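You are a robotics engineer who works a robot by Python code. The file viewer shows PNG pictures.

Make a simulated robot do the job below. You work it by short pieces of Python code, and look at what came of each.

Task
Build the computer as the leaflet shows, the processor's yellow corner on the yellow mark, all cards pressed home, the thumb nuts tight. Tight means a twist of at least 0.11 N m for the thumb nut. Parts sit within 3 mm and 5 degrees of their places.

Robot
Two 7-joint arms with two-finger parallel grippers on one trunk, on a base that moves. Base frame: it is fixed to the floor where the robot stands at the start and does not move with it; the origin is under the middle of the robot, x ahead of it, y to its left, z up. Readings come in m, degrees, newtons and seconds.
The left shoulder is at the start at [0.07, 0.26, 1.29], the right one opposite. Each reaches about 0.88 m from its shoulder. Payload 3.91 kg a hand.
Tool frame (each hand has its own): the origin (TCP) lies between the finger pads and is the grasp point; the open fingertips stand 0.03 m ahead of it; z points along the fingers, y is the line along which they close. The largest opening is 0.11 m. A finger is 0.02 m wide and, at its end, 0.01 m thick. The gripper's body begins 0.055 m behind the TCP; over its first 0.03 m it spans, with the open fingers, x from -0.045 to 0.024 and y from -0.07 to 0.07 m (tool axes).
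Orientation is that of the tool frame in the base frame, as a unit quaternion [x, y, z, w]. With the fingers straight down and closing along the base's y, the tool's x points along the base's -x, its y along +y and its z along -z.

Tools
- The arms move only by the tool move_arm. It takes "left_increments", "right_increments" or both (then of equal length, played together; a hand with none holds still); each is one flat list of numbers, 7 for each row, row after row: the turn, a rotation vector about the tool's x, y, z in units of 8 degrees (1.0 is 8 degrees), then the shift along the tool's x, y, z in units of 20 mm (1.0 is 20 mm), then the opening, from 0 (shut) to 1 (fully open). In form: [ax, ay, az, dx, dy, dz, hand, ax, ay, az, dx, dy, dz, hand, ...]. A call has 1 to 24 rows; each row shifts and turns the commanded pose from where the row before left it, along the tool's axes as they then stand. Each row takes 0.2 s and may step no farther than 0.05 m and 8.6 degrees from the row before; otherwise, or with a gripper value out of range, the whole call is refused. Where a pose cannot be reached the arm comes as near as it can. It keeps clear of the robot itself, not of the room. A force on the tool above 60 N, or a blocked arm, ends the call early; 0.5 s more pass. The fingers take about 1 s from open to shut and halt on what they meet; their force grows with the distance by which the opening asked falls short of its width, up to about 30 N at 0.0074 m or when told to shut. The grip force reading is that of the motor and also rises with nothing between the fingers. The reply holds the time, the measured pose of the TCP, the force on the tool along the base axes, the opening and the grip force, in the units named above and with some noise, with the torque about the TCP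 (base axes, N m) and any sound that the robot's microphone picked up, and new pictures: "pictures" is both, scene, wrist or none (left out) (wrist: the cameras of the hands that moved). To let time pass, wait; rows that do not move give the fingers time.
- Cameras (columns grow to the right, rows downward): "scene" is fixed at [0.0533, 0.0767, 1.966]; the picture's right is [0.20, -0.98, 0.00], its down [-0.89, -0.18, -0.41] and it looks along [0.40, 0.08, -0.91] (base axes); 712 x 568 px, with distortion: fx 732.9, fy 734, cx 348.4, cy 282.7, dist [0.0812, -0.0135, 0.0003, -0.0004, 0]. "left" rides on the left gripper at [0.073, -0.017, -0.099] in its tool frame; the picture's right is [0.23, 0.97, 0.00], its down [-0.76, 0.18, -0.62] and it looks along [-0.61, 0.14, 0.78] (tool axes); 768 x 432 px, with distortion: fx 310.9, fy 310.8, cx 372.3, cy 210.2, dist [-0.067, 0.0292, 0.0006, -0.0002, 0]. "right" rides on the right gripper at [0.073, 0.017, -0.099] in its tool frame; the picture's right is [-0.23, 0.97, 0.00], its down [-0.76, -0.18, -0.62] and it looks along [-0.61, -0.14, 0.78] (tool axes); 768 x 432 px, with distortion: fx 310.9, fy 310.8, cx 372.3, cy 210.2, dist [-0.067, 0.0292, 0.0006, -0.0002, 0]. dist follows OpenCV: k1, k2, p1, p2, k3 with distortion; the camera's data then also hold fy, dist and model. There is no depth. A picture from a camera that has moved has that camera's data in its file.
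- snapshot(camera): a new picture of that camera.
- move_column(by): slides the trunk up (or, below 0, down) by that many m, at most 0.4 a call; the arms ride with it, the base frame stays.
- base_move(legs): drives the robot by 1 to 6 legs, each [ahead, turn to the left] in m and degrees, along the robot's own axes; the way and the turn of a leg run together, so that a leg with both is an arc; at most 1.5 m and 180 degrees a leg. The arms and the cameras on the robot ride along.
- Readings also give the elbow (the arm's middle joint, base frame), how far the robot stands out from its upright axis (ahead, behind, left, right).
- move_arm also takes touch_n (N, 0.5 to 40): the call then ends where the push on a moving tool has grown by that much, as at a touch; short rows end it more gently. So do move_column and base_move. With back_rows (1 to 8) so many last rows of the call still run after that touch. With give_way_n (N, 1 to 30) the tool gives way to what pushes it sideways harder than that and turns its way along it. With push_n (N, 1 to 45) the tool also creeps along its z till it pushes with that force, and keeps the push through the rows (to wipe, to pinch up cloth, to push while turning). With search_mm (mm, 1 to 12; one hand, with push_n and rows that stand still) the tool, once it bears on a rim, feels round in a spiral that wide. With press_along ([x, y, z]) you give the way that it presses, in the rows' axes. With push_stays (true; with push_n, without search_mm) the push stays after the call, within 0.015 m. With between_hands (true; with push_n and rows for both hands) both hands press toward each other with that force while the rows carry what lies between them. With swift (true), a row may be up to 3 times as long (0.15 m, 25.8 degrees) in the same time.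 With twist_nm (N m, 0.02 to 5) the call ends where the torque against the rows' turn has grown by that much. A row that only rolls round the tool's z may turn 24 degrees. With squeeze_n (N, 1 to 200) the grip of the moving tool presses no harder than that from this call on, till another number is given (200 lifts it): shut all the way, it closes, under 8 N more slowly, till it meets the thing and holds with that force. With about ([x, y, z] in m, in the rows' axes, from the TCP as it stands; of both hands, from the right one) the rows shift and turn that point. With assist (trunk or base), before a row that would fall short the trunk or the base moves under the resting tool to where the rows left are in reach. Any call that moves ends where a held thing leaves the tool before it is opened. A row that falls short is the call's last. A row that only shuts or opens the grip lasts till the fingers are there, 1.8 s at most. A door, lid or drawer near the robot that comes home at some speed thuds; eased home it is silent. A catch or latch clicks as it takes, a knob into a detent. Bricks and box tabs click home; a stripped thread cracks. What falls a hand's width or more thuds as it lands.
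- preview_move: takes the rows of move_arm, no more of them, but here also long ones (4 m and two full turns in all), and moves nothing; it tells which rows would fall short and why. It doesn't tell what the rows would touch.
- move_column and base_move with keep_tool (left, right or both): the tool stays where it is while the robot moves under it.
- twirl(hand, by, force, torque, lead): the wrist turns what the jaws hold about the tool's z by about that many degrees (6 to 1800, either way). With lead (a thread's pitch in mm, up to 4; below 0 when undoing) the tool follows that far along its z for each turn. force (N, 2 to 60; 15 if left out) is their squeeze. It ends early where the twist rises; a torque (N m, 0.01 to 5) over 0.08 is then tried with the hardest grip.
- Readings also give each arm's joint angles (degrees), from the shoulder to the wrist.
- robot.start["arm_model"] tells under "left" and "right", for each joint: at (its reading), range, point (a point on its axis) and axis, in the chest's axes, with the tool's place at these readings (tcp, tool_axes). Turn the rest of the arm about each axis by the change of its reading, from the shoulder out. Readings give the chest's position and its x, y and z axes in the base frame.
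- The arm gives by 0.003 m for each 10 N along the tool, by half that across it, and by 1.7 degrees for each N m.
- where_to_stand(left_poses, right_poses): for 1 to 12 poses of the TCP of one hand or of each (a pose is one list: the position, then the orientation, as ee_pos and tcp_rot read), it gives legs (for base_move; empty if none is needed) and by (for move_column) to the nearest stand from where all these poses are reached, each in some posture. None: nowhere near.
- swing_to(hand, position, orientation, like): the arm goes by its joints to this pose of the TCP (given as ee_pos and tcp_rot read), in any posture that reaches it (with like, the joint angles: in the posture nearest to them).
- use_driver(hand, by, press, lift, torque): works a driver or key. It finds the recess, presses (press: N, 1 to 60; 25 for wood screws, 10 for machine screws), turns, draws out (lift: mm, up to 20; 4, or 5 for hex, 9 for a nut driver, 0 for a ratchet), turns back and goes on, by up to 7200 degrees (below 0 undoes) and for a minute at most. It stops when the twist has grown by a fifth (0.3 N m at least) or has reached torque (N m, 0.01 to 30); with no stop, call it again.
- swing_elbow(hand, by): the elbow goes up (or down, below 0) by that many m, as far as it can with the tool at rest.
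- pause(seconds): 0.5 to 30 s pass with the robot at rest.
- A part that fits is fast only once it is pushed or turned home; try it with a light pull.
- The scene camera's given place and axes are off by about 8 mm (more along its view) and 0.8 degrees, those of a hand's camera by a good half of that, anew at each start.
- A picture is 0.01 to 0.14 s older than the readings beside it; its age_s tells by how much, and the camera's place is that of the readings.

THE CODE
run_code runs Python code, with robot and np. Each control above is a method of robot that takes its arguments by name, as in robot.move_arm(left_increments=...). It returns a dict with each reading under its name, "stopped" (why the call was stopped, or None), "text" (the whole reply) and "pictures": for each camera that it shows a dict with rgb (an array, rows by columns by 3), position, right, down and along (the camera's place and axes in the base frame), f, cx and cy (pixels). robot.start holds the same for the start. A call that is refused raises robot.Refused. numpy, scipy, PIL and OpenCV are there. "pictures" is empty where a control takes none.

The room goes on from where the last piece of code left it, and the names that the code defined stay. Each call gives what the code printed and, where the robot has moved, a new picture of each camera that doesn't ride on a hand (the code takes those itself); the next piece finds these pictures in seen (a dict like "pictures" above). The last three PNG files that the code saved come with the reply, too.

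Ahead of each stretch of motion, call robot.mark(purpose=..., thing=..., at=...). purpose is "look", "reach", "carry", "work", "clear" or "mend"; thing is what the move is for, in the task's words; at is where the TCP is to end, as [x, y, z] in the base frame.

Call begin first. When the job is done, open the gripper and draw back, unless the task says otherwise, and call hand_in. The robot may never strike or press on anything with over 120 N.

Request:
begin()

```text
The code runs in /workdir/runs/start0.
time_s: 0.0
left_ee_pos: [0.506, 0.3795, 1.1884]
left_tcp_rot: [0.0, 1.0, 0.0, 0.0]
left_wrist_force: [-0.1, 0.2, -0.9]
left_torque: [0.04, 0.0, -0.03]
left_gripper_width: 0.1096
left_grasp_force: 0.1
left_joint angles: [-37.8, 143.5, 32.4, 104.1, -60.4, 33.5, 145.6]
left_elbow: [0.2835, 0.4732, 1.5249]
right_ee_pos: [0.4013, -0.4767, 1.1004]
right_tcp_rot: [0.0, 1.0, 0.0, 0.0]
right_wrist_force: [0.1, -0.2, 0.5]
right_torque: [0.02, 0.0, 0.0]
right_gripper_width: 0.1101
right_grasp_force: 0.1
right_joint angles: [-28.6, 125.1, 14.2, 120.0, -58.3, 17.0, 138.2]
right_elbow: [0.2035, -0.5681, 1.4712]
trunk travel left (down, up): [-0.8, 0.14]
robot x, y, heading: [0.0011, -0.0014, 0.1]
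stands out: [0.559, 0.284, 0.555, 0.649]
chest position: [0.0011, 0.0003, 1.2903]
chest axes: [[1.0, 0.0, -0.0001], [0.0, 1.0, 0.0001], [0.0001, -0.0001, 1.0]]
at 0 s; pictures: scene
```

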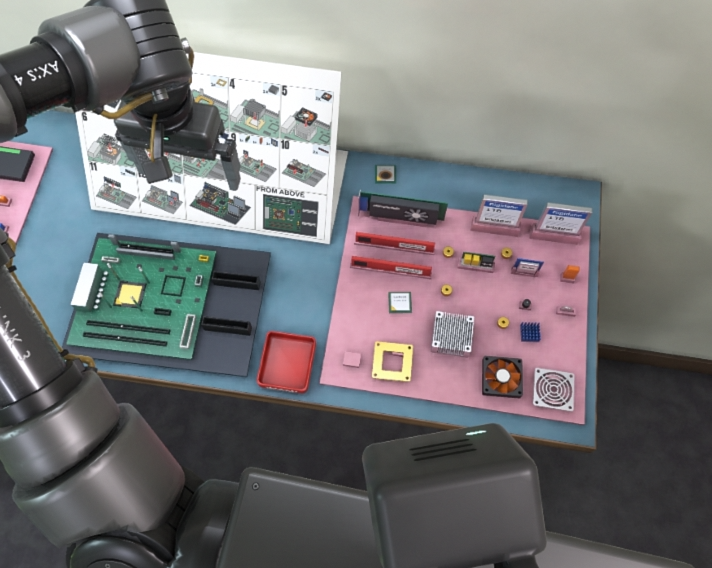

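```python
from PIL import Image
import cv2, os
print(robot.start.keys())
for k,v in robot.start.items():
    if k not in('pictures','text'): print(k,v)
P={}
for c in ['scene','left','right']:
    r=robot.snapshot(camera=c)
    p=r['pictures'][c]; P[c]=p
    print(c,{k:v for k,v in p.items() if k!='rgb'})
Image.fromarray(P['left']['rgb']).resize((1536,864),Image.LANCZOS).save('l.png')
Image.fromarray(P['right']['rgb']).resize((1536,864),Image.LANCZOS).save('r.png')
Image.fromarray(P['scene']['rgb']).resize((1424*1,1136),Image.LANCZOS).save('s.png')
```

```text
dict_keys(['stopped', 'text', 'time_s', 'left_ee_pos', 'left_tcp_rot', 'left_wrist_force', 'left_torque', 'left_gripper_width', 'left_grasp_force', 'left_joint angles', 'left_elbow', 'right_ee_pos', 'right_tcp_rot', 'right_wrist_force', 'right_torque', 'right_gripper_width', 'right_grasp_force', 'right_joint angles', 'right_elbow', 'trunk travel left (down, up)', 'robot x, y, heading', 'stands out', 'chest position', 'chest axes', 'pictures', 'arm_model'])
stopped None
time_s 0.0
left_ee_pos [0.506, 0.3795, 1.1884]
left_tcp_rot [0.0, 1.0, 0.0, 0.0]
left_wrist_force [-0.1, 0.2, -0.9]
left_torque [0.04, 0.0, -0.03]
left_gripper_width 0.1096
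left_grasp_force 0.1
left_joint angles [-37.8, 143.5, 32.4, 104.1, -60.4, 33.5, 145.6]
left_elbow [0.2835, 0.4732, 1.5249]
right_ee_pos [0.4013, -0.4767, 1.1004]
right_tcp_rot [0.0, 1.0, 0.0, 0.0]
right_wrist_force [0.1, -0.2, 0.5]
right_torque [0.02, 0.0, 0.0]
right_gripper_width 0.1101
right_grasp_force 0.1
right_joint angles [-28.6, 125.1, 14.2, 120.0, -58.3, 17.0, 138.2]
right_elbow [0.2035, -0.5681, 1.4712]
trunk travel left (down, up) [-0.8, 0.14]
robot x, y, heading [0.0011, -0.0014, 0.1]
stands out [0.559, 0.284, 0.555, 0.649]
chest position [0.0011, 0.0003, 1.2903]
chest axes [[1.0, 0.0, -0.0001], [0.0, 1.0, 0.0001], [0.0001, -0.0001, 1.0]]
arm_model {'left': {'at': [-37.76, 143.5, 32.42, 104.09, -60.37, 33.5, 145.57], 'range': [[-66.0, 170.0], [-23.0, 147.0], [-147.0, 147.0], [2.0, 144.0], [-84.0, 84.0], [-115.0, 115.0], [-172.0, 172.0]], 'point': [[0.0698, 0.1879, 0.0001], [0.0698, 0.2602, 0.0001], [0.1257, 0.3278, 0.0722], [0.2828, 0.472, 0.2323], [0.4705, 0.356, 0.154], [0.5058, 0.3802, 0.0893], [0.5058, 0.3801, 0.0343]], 'axis': [[0.0, -1.0, 0.0001], [0.7907, 0.0, -0.6122], [-0.4921, -0.5949, -0.6355], [0.1164, 0.6785, -0.7253], [-0.6873, -0.4721, -0.552], [-0.5657, 0.8246, -0.0009], [-0.0005, 0.0008, 1.0]], 'slides': [False, False, False, False, False, False, False], 'tcp': [0.5059, 0.38, -0.1007], 'tool_axes': [[-1.0, -0.0003, -0.0005], [-0.0003, 1.0, -0.0008], [0.0005, -0.0008, -1.0]]}, 'right': {'at': [-28.64, 125.09, 14.22, 120.04, -58.32, 17.01, 138.19], 'range': [[-66.0, 170.0], [-23.0, 147.0], [-147.0, 147.0], [2.0, 144.0], [-84.0, 84.0], [-115.0, 115.0], [-172.0, 172.0]], 'point': [[0.0698, -0.1877, 0.0001], [0.0698, -0.2601, 0.0001], [0.1011, -0.353, 0.0574], [0.2034, -0.5653, 0.1821], [0.3838, -0.4617, 0.0747], [0.4007, -0.4768, 0.0005], [0.4007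, -0.4768, -0.0545]], 'axis': [[0.0, -1.0, 0.0001], [-0.8777, 0.0, 0.4791], [0.2754, -0.8182, 0.5046], [0.1645, 0.5573, 0.8139], [0.7126, -0.6376, 0.2926], [0.6668, 0.7452, 0.0002], [0.0001, 0.0002, -1.0]], 'slides': [False, False, False, False, False, False, False], 'tcp': [0.4007, -0.4768, -0.1895], 'tool_axes': [[-1.0, 0.0001, -0.0001], [0.0001, 1.0, 0.0002], [0.0001, 0.0002, -1.0]]}}
scene {'position': array([0.0533, 0.0767, 1.966 ]), 'right': array([ 0.2   , -0.9798,  0.    ]), 'down': array([-0.8941, -0.1825, -0.409 ]), 'along': array([ 0.4007,  0.0818, -0.9125]), 'f': 732.9, 'cx': 348.4, 'cy': 282.7, 'fy': 734.0, 'dist': array([ 0.0812, -0.0135,  0.0003, -0.0004,  0.    ]), 'model': 'radial', 'age_s': 0.08}
left {'position': array([0.4324, 0.3637, 1.2883]), 'right': array([-0.2279,  0.9737, -0.    ]), 'down': array([0.7601, 0.1779, 0.625 ]), 'along': array([ 0.6085,  0.1424, -0.7806]), 'f': 310.9, 'cx': 372.3, 'cy': 210.2, 'fy': 310.8, 'dist': array([-0.067 ,  0.0292,  0.0006, -0.0002,  0.    ]), 'model': 'radial', 'age_s': 0.025}
right {'position': array([ 0.3268, -0.4599,  1.1985]), 'right': array([0.2289, 0.9735, 0.    ]), 'down': array([ 0.7609, -0.1789,  0.6237]), 'along': array([ 0.6072, -0.1427, -0.7816]), 'f': 310.9, 'cx': 372.3, 'cy': 210.2, 'fy': 310.8, 'dist': array([-0.067 ,  0.0292,  0.0006, -0.0002,  0.    ]), 'model': 'radial', 'age_s': 0.034}
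at 0 s; pictures: l.png, r.png, s.png
```

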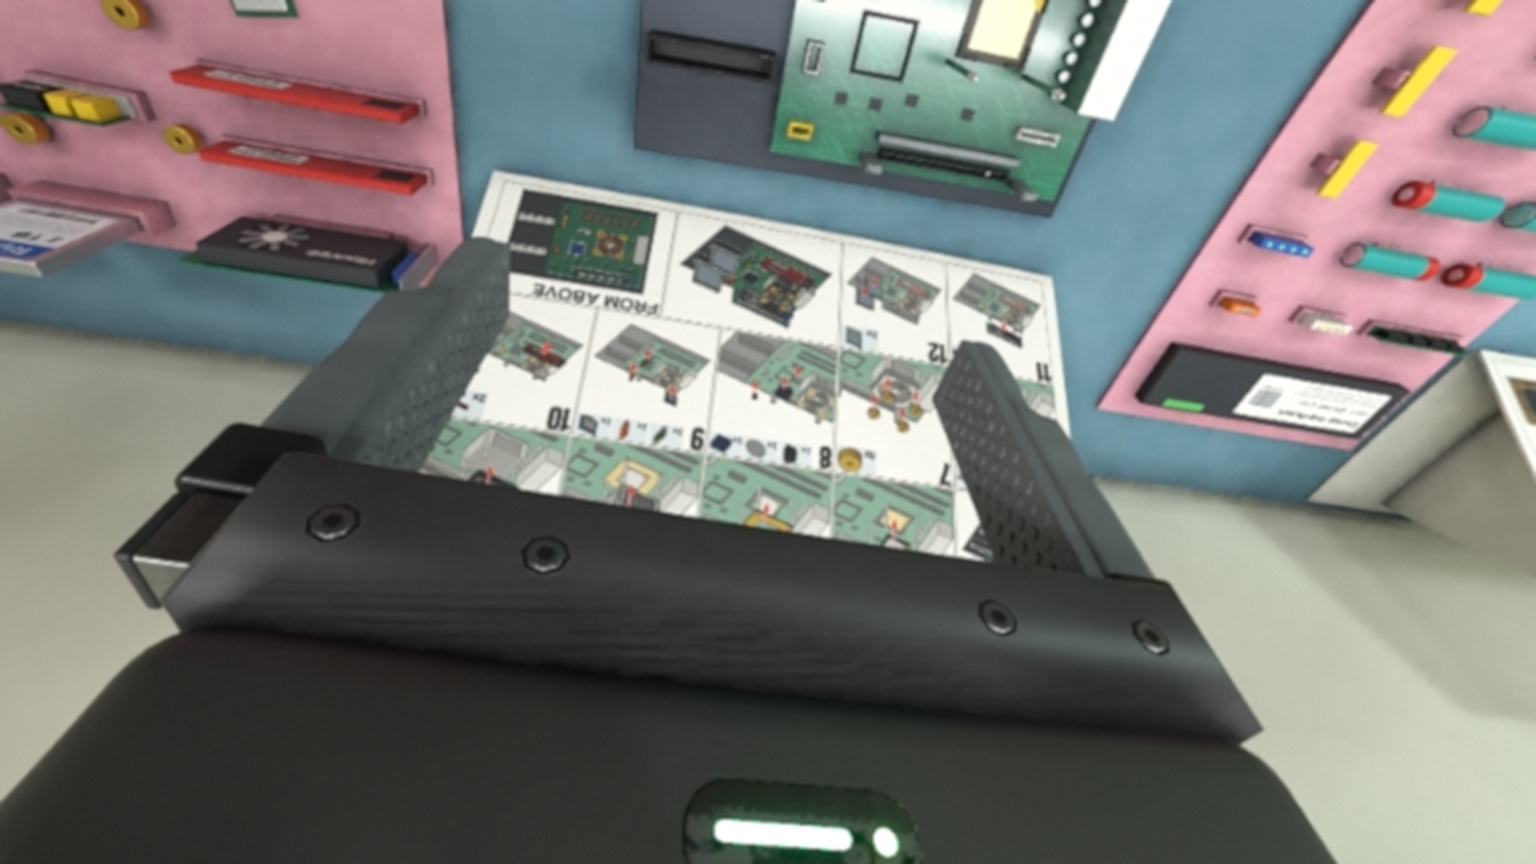

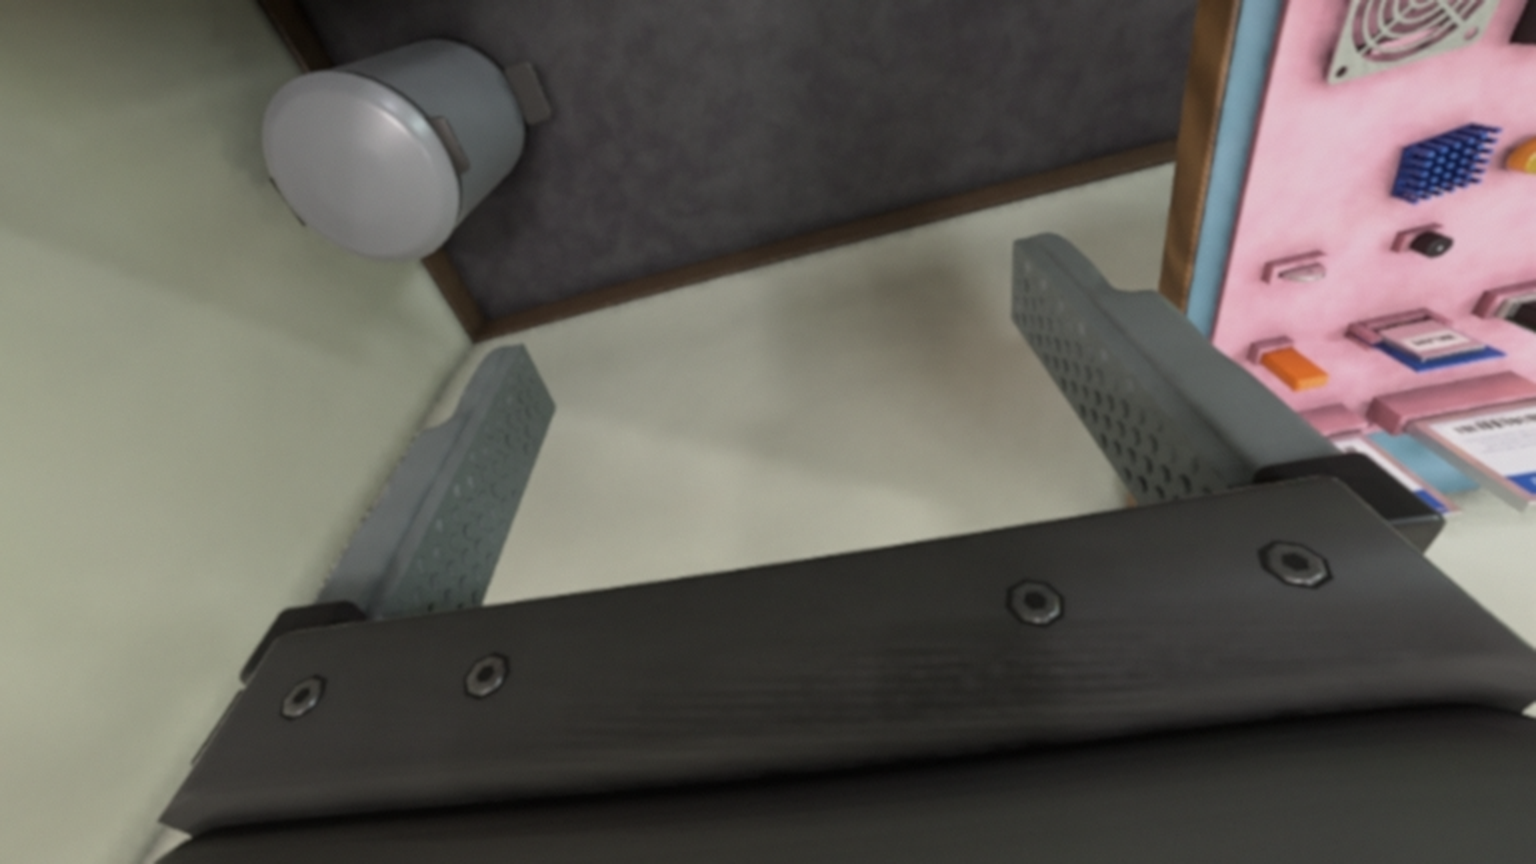

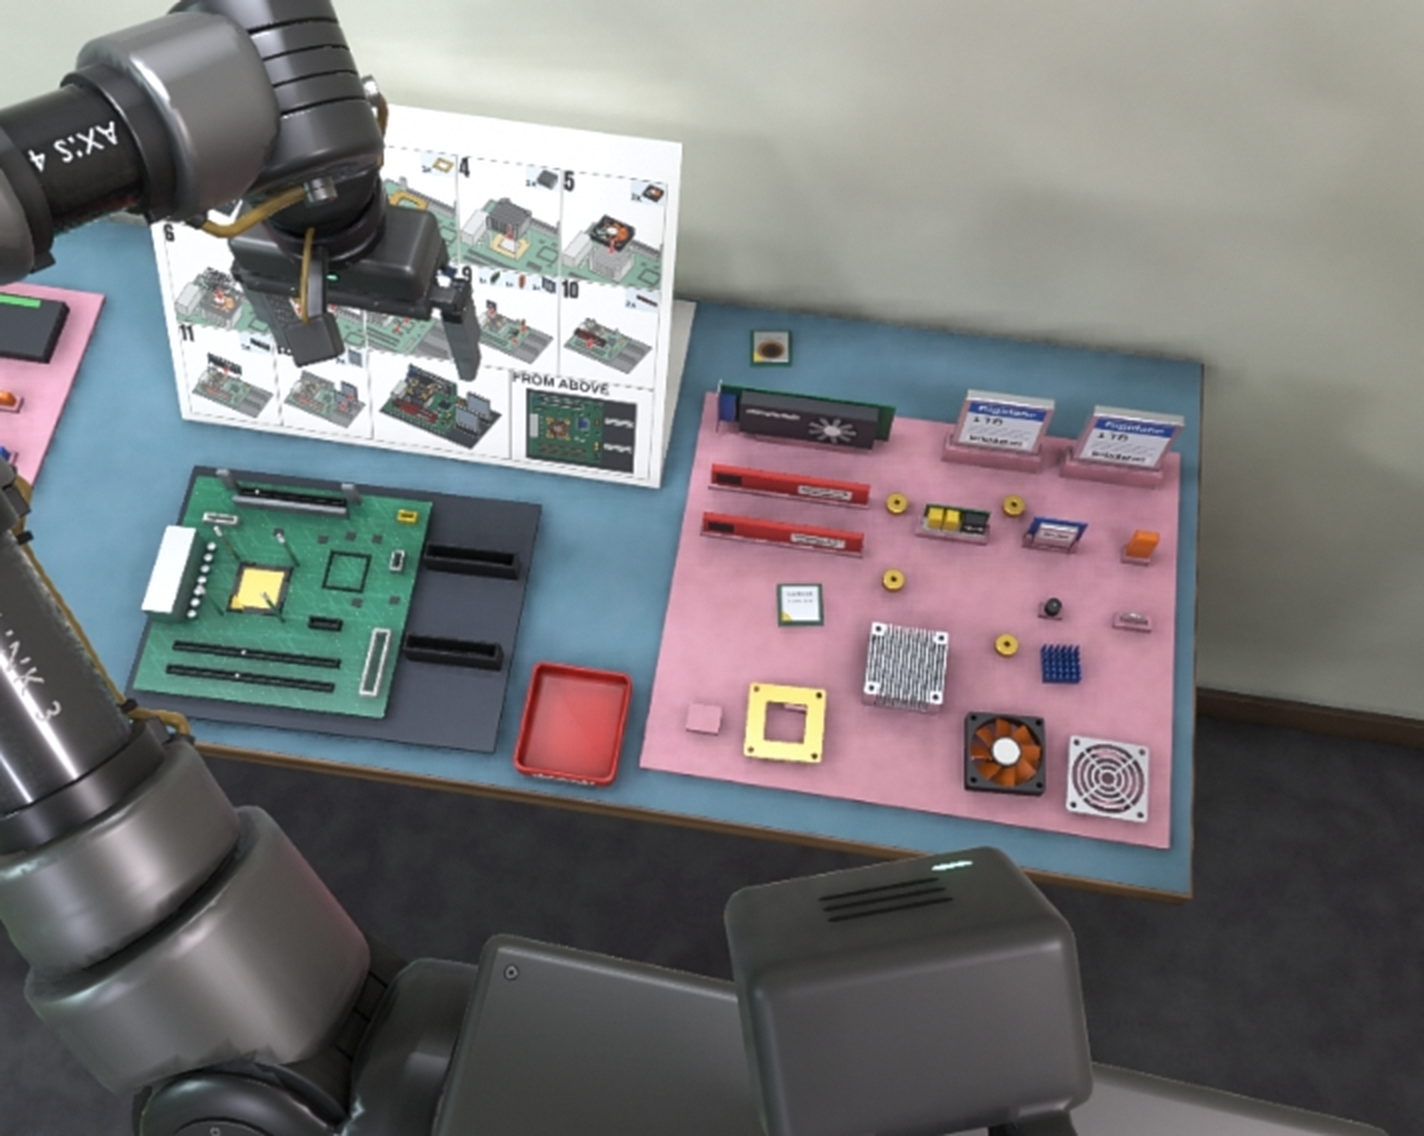

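```python
from scipy.spatial.transform import Rotation as Rot
import time
def snap(c,n=1):
    acc=[]
    for i in range(n):
        r=robot.snapshot(camera=c); p=r['pictures'][c]; acc.append(p['rgb'].astype(np.float32))
    p=dict(p); p['rgb']=np.clip(np.mean(acc,0),0,255).astype(np.uint8); p['cam']=c
    p['r']={k:v for k,v in r.items() if k not in('pictures',)}
    return p
def Kd(p):
    return np.array([[p['f'],0,p['cx']],[0,p.get('fy',p['f']),p['cy']],[0,0,1.]]),np.array(p['dist'],float)
def Rc(p): return np.array([p['right'],p['down'],p['along']]).T
def ray(p,uv):
    K,d=Kd(p); uv=np.array(uv,float).reshape(-1,1,2)
    n=cv2.undistortPointsIter(uv,K,d,None,None,(3,50,1e-9)).reshape(-1,2)
    v=np.c_[n,np.ones(len(n))]@Rc(p).T
    return v/np.linalg.norm(v,axis=1,keepdims=True)
def onz(p,uv,z):
    v=ray(p,uv); o=np.array(p['position']); t=(z-o[2])/v[:,2]
    return (o+v*t[:,None]).squeeze()
def proj(p,X):
    K,d=Kd(p); X=np.array(X,float).reshape(-1,3); Y=(X-p['position'])@Rc(p)
    uv,_=cv2.projectPoints(Y,np.zeros(3),np.zeros(3),K,d); return uv.reshape(-1,2).squeeze()
def tri(obs):
    A=np.zeros((3,3));b=np.zeros(3)
    for p,uv in obs:
        v=ray(p,uv)[0]; M=np.eye(3)-np.outer(v,v); A+=M; b+=M@p['position']
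    X=np.linalg.solve(A,b)
    return X,[np.round(proj(p,X)-uv,1) for p,uv in obs]
def crop(p,x0,y0,x1,y1,s,name,rot=False,grid=0):
    im=p['rgb'] if isinstance(p,dict) else p
    c=cv2.resize(im[y0:y1,x0:x1],None,fx=s,fy=s,interpolation=cv2.INTER_CUBIC)
    if grid:
        c=c.copy()
        for x in range((x0+grid-1)//grid*grid,x1,grid):
            X=int((x-x0+.5)*s); cv2.line(c,(X,0),(X,8),(255,0,0),1); cv2.putText(c,str(x),(X+2,20),0,.45,(255,0,0),1)
        for y in range((y0+grid-1)//grid*grid,y1,grid):
            Y=int((y-y0+.5)*s); cv2.line(c,(0,Y),(8,Y),(255,0,0),1); cv2.putText(c,str(y),(10,Y+4),0,.45,(255,0,0),1)
    if rot: c=c[::-1,::-1]
    Image.fromarray(c).save(name)
S0=snap('scene',8); L0=snap('left',8); R0=snap('right',8)
crop(S0,70,40,360,250,5,'a.png')
crop(S0,50,220,330,400,5,'b.png',grid=20)
crop(S0,310,150,610,440,4,'c.png',grid=20)
```

```text
at 0 s; pictures: a.png, b.png, c.png
```

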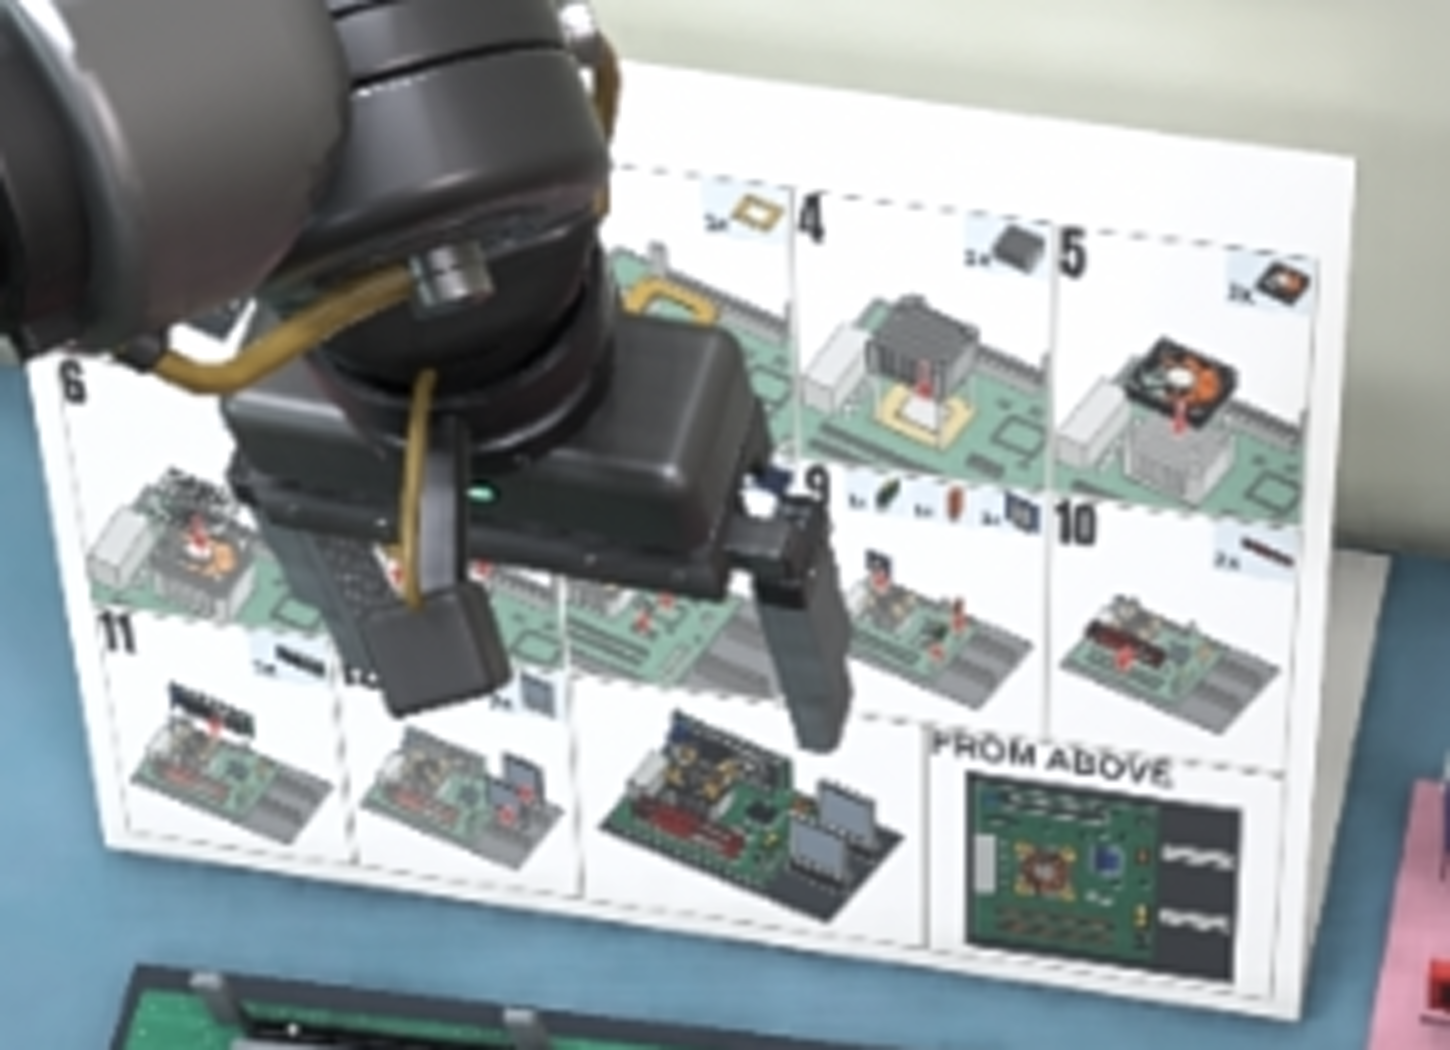

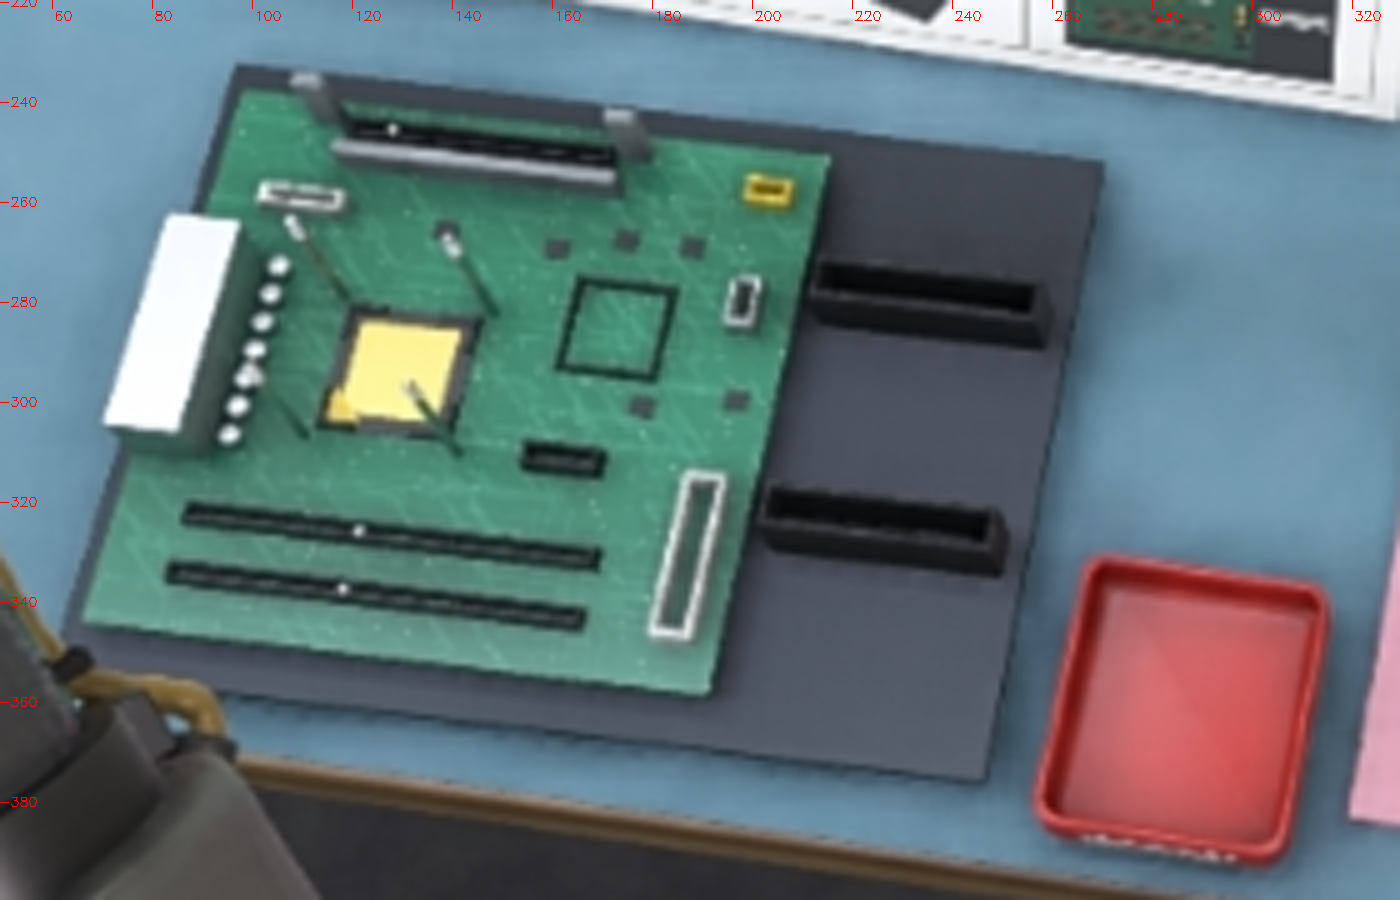

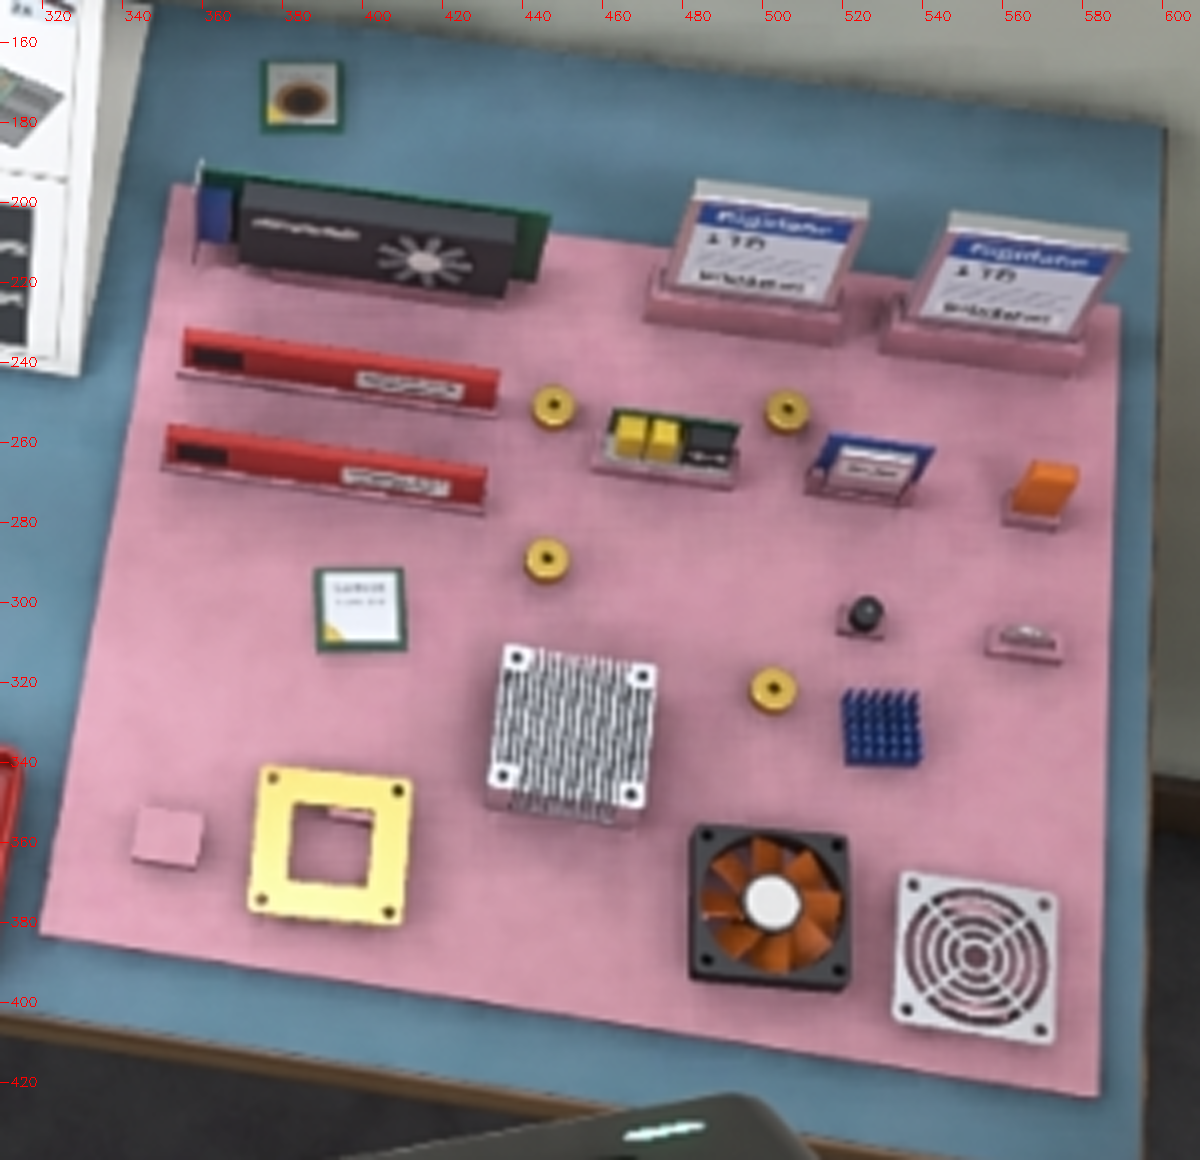

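```python
crop(L0,200,70,560,290,4,'a.png',rot=True)
crop(L0,500,0,768,280,4,'b.png',rot=True)
crop(L0,290,0,600,130,5,'c.png',rot=True)
```

```text
at 0 s; pictures: a.png, b.png, c.png
```

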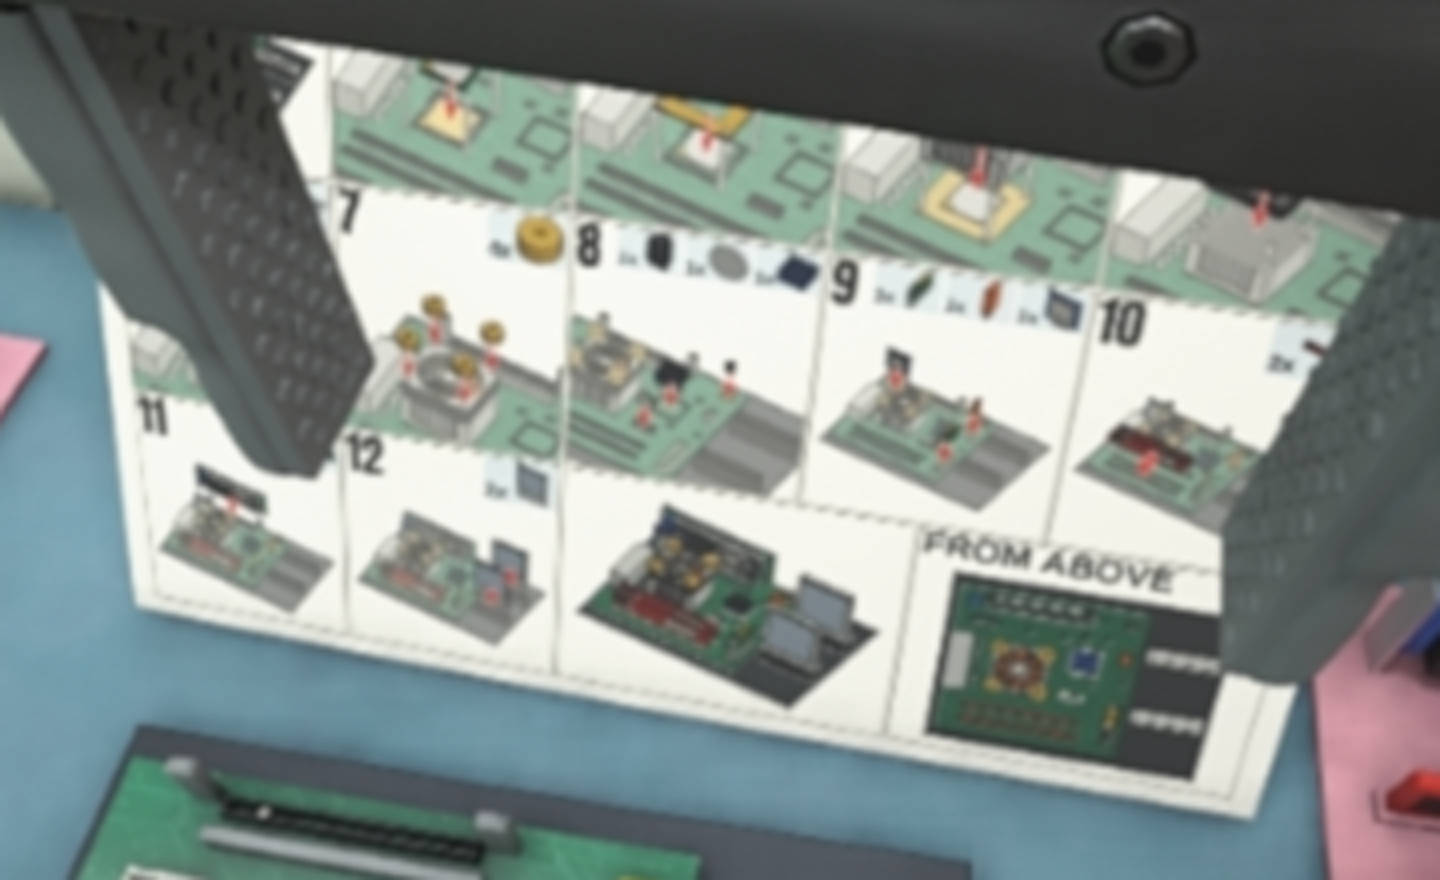

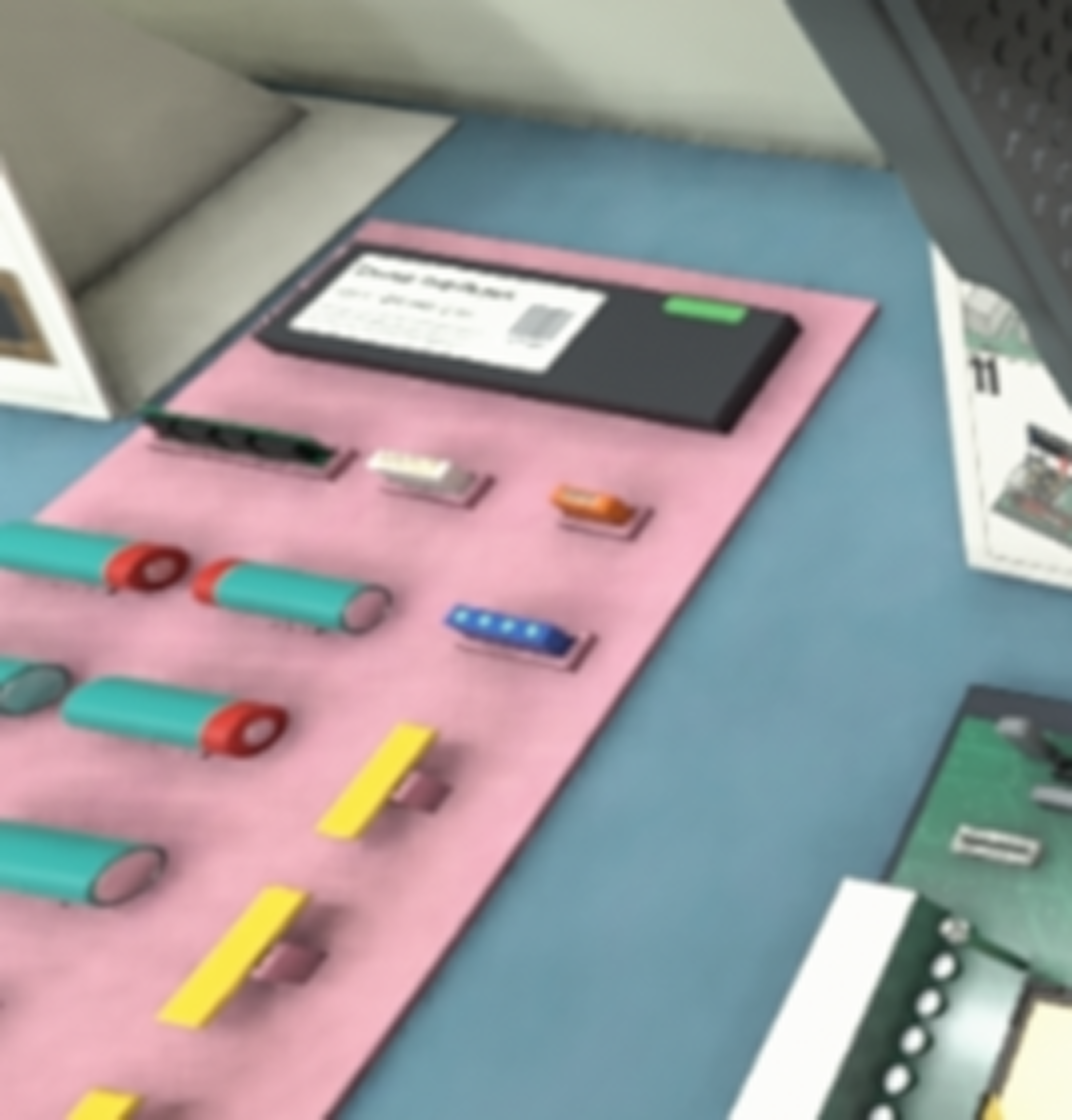

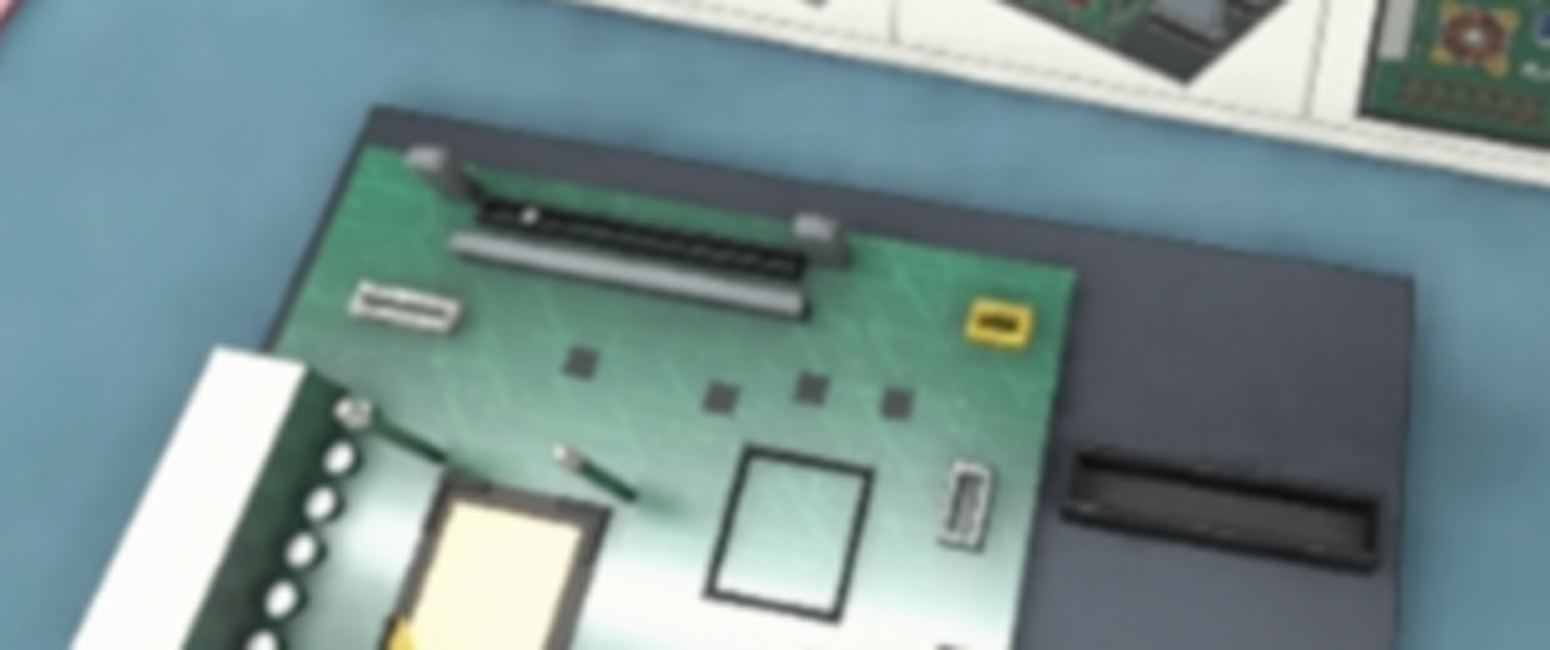

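```python
def cb(X,Y,x0,y0,s): return np.array([x0+X/s-.5+.5/s,y0+Y/s-.5+.5/s])
def cbr(X,Y,x0,y0,x1,y1,s): return np.array([x1-X/s-.5,y1-Y/s-.5])
pairs={'tray far right':((1103,162),(1412,280)),'tray far left':((237,65),(372,105)),'yellow':((768,188),(998,322)),'chip fr':((677,287),(873,468)),'chip nl':((557,367),(706,597)),'stud fr top':((447,238),(565,452)),'stud fr base':((496,315),(634,497)),'pcie key':((393,129),(530,214))}
for k,(a,b) in pairs.items():
    X,e=tri([(S0,cb(*a,50,220,5)),(L0,cbr(*b,290,0,600,130,5))]); print(k,X.round(4),e)
crop(L0,0,0,260,170,5,'a.png',rot=True,grid=0)
crop(R0,580,0,768,270,4,'b.png',rot=True,grid=0)
```

```text
tray far right [0.5604 0.3166 0.8663] [array([-1.8,  2.3]), array([-2.2,  3. ])]
tray far left [0.528  0.5917 0.8961] [array([0.6, 0.5]), array([0.7, 0.7])]
yellow [0.5168 0.4137 0.8993] [array([-2. ,  0.9]), array([-2.7,  1.3])]
chip fr [0.4797 0.4332 0.8957] [array([-1.8,  0.4]), array([-2.4,  0.6])]
chip nl [0.446  0.461  0.8963] [array([-1.1,  0. ]), array([-1.6,  0. ])]
stud fr top [0.4599 0.4846 0.9527] [array([-0.1, -0. ]), array([-0.2, -0.1])]
stud fr base [0.4601 0.4852 0.895 ] [array([-0.8, -0.1]), array([-1. , -0.1])]
pcie key [0.5078 0.5279 0.9165] [array([-0.2, -0.1]), array([-0.2, -0.1])]
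at 0 s; pictures: a.png, b.png
```

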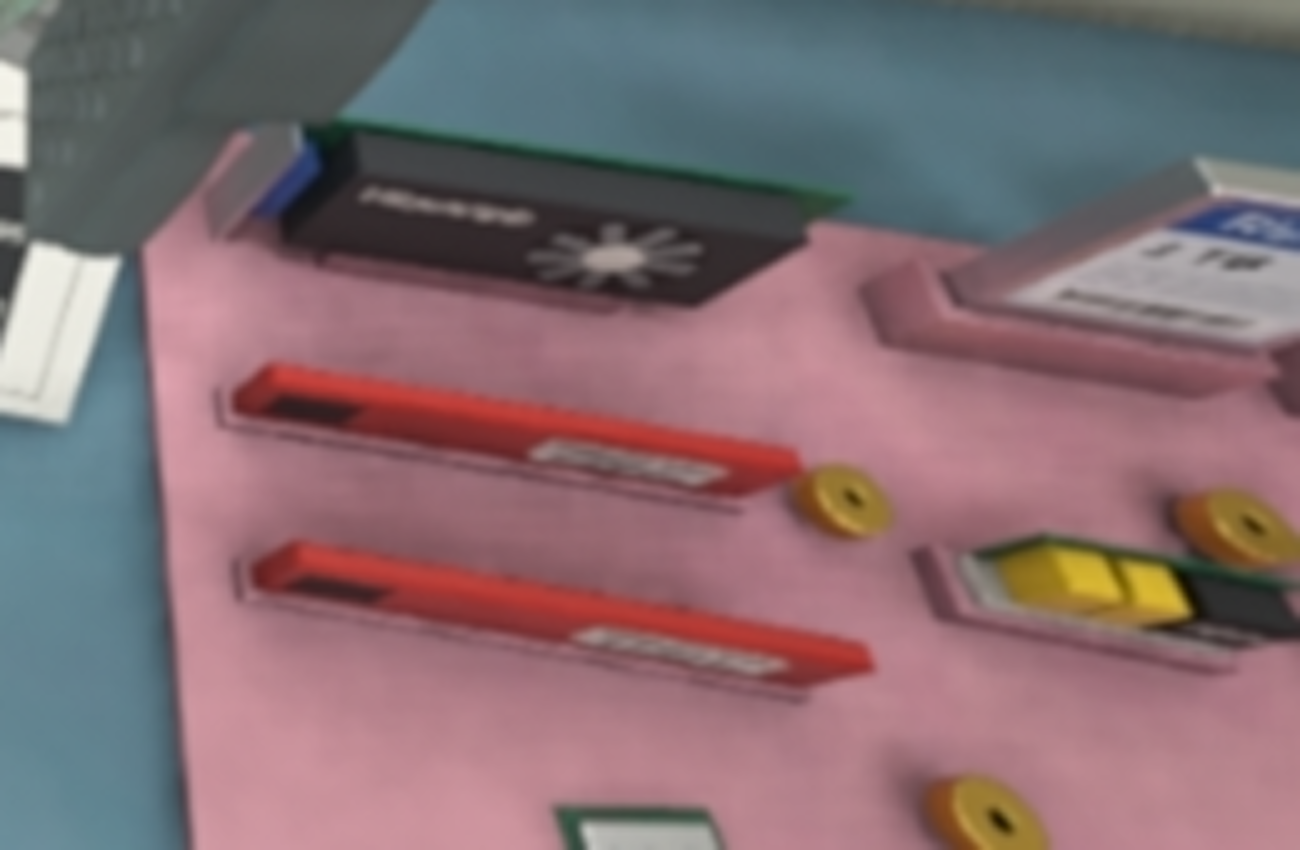

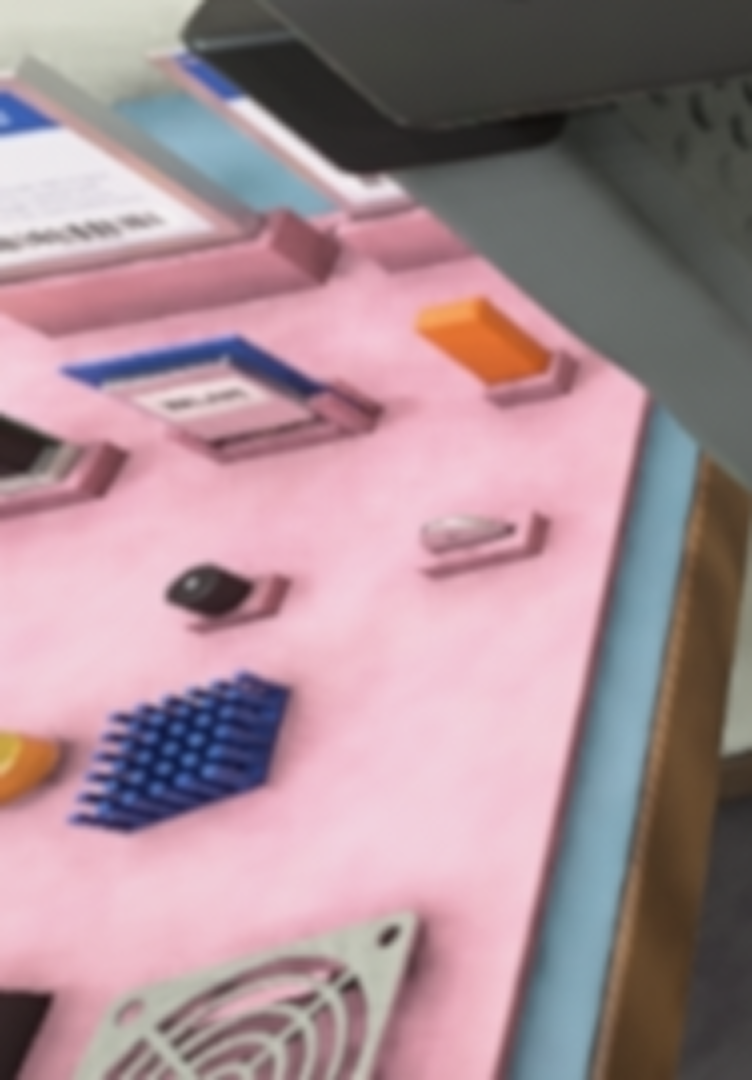

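```python
def ortho(p,z,x0,x1,y0,y1,res,name=None,grid=0.02,marks=None):
    # picture up = +x, picture left = +y
    xs=np.arange(x1,x0,-res); ys=np.arange(y1,y0,-res)
    Yg,Xg=np.meshgrid(ys,xs)
    W=np.stack([Xg,Yg,np.full_like(Xg,z)],-1).reshape(-1,3)
    C=(W-p['position'])@Rc(p); K,d=Kd(p)
    x=C[:,0]/C[:,2]; y=C[:,1]/C[:,2]; r2=x*x+y*y
    g=1+d[0]*r2+d[1]*r2**2+d[4]*r2**3
    u=K[0,0]*(x*g+2*d[2]*x*y+d[3]*(r2+2*x*x))+K[0,2]; v=K[1,1]*(y*g+d[2]*(r2+2*y*y)+2*d[3]*x*y)+K[1,2]
    u[C[:,2]<=0]=-99
    im=cv2.remap(p['rgb'],u.reshape(Xg.shape).astype(np.float32),v.reshape(Xg.shape).astype(np.float32),cv2.INTER_CUBIC)
    if name:
        c=im.copy()
        if grid:
            for xx in np.arange(np.ceil(x0/grid)*grid,x1,grid):
                r=int(round((x1-xx)/res)); cv2.line(c,(0,r),(10,r),(255,0,0),1); cv2.putText(c,'%.3f'%xx,(12,r+4),0,.42,(255,0,0),1)
                for yy in np.arange(np.ceil(y0/grid)*grid,y1,grid):
                    q=int(round((y1-yy)/res)); cv2.circle(c,(q,r),1,(0,255,255),-1)
            for yy in np.arange(np.ceil(y0/grid)*grid,y1,grid):
                q=int(round((y1-yy)/res)); cv2.line(c,(q,0),(q,10),(255,0,0),1); cv2.putText(c,'%.3f'%yy,(q-20,24),0,.42,(255,0,0),1)
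        for m in (marks if marks is not None else []):
            q=int(round((y1-m[1])/res)); r=int(round((x1-m[0])/res)); cv2.drawMarker(c,(q,r),(255,0,255),0,12,1)
        Image.fromarray(c).save(name)
    return im
ortho(S0,0.89,0.2,0.8,-0.35,0.7,0.0007,'a.png',0.05);
```

```text
at 0 s; pictures: a.png
```

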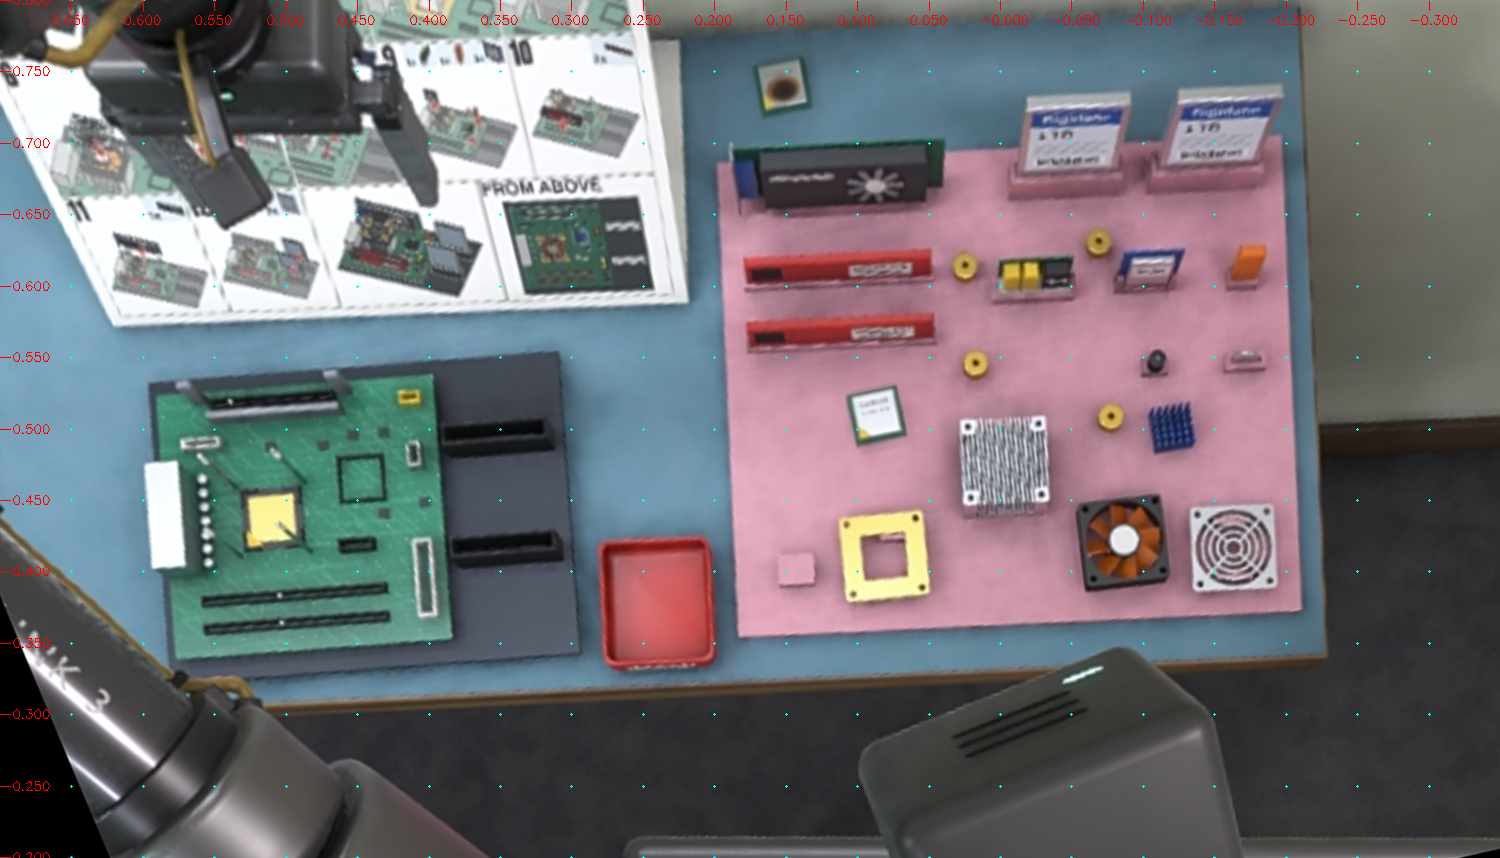

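```python
rs=[robot.snapshot(camera='left') for i in range(6)]
for r in rs: print(r.get('left_ee_pos'),r.get('left_tcp_rot'),r['pictures']['left']['position'],r['pictures']['left']['along'])
print(rs[0]['text'])
def Rdown(yaw):  # fingers down, turned by yaw (deg) about base z
    return Rot.from_euler('z',yaw,degrees=True)*Rot.from_quat([0,1,0,0])
def pose(p,yaw): return list(p)+list(Rdown(yaw).as_quat())
for yaw in (0,90,-90):
    ps=[pose(p,yaw) for p in [(0.68,-0.15,0.97),(0.68,-0.15,1.1),(0.42,-0.16,0.92),(0.42,-0.16,1.05),(0.36,0.5,0.93),(0.52,0.52,0.96),(0.52,0.52,1.06),(0.42,0.34,0.97),(0.66,0.11,0.95),(0.41,0.08,0.92)]]
    r=robot.where_to_stand(left_poses=ps); print(yaw,r['text'])
```

```text
None None [0.4324 0.3637 1.2883] [ 0.6085  0.1424 -0.7806]
None None [0.4324 0.3637 1.2883] [ 0.6085  0.1424 -0.7806]
None None [0.4324 0.3637 1.2883] [ 0.6085  0.1424 -0.7806]
None None [0.4324 0.3637 1.2883] [ 0.6085  0.1424 -0.7806]
None None [0.4324 0.3637 1.2883] [ 0.6085  0.1424 -0.7806]
None None [0.4324 0.3637 1.2883] [ 0.6085  0.1424 -0.7806]
taken
0 legs: [[0.0, -45.0], [0.1061, 0.0], [0.0, 30.0]]
by: 0.1
90 legs: [[0.0, -26.6], [0.1677, 0.0], [0.0, 26.6]]
by: 0.0
-90 legs: [[0.0, -33.7], [0.2704, 0.0], [0.0, 33.7]]
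by: 0.1
at 0 s; pictures: scene
```

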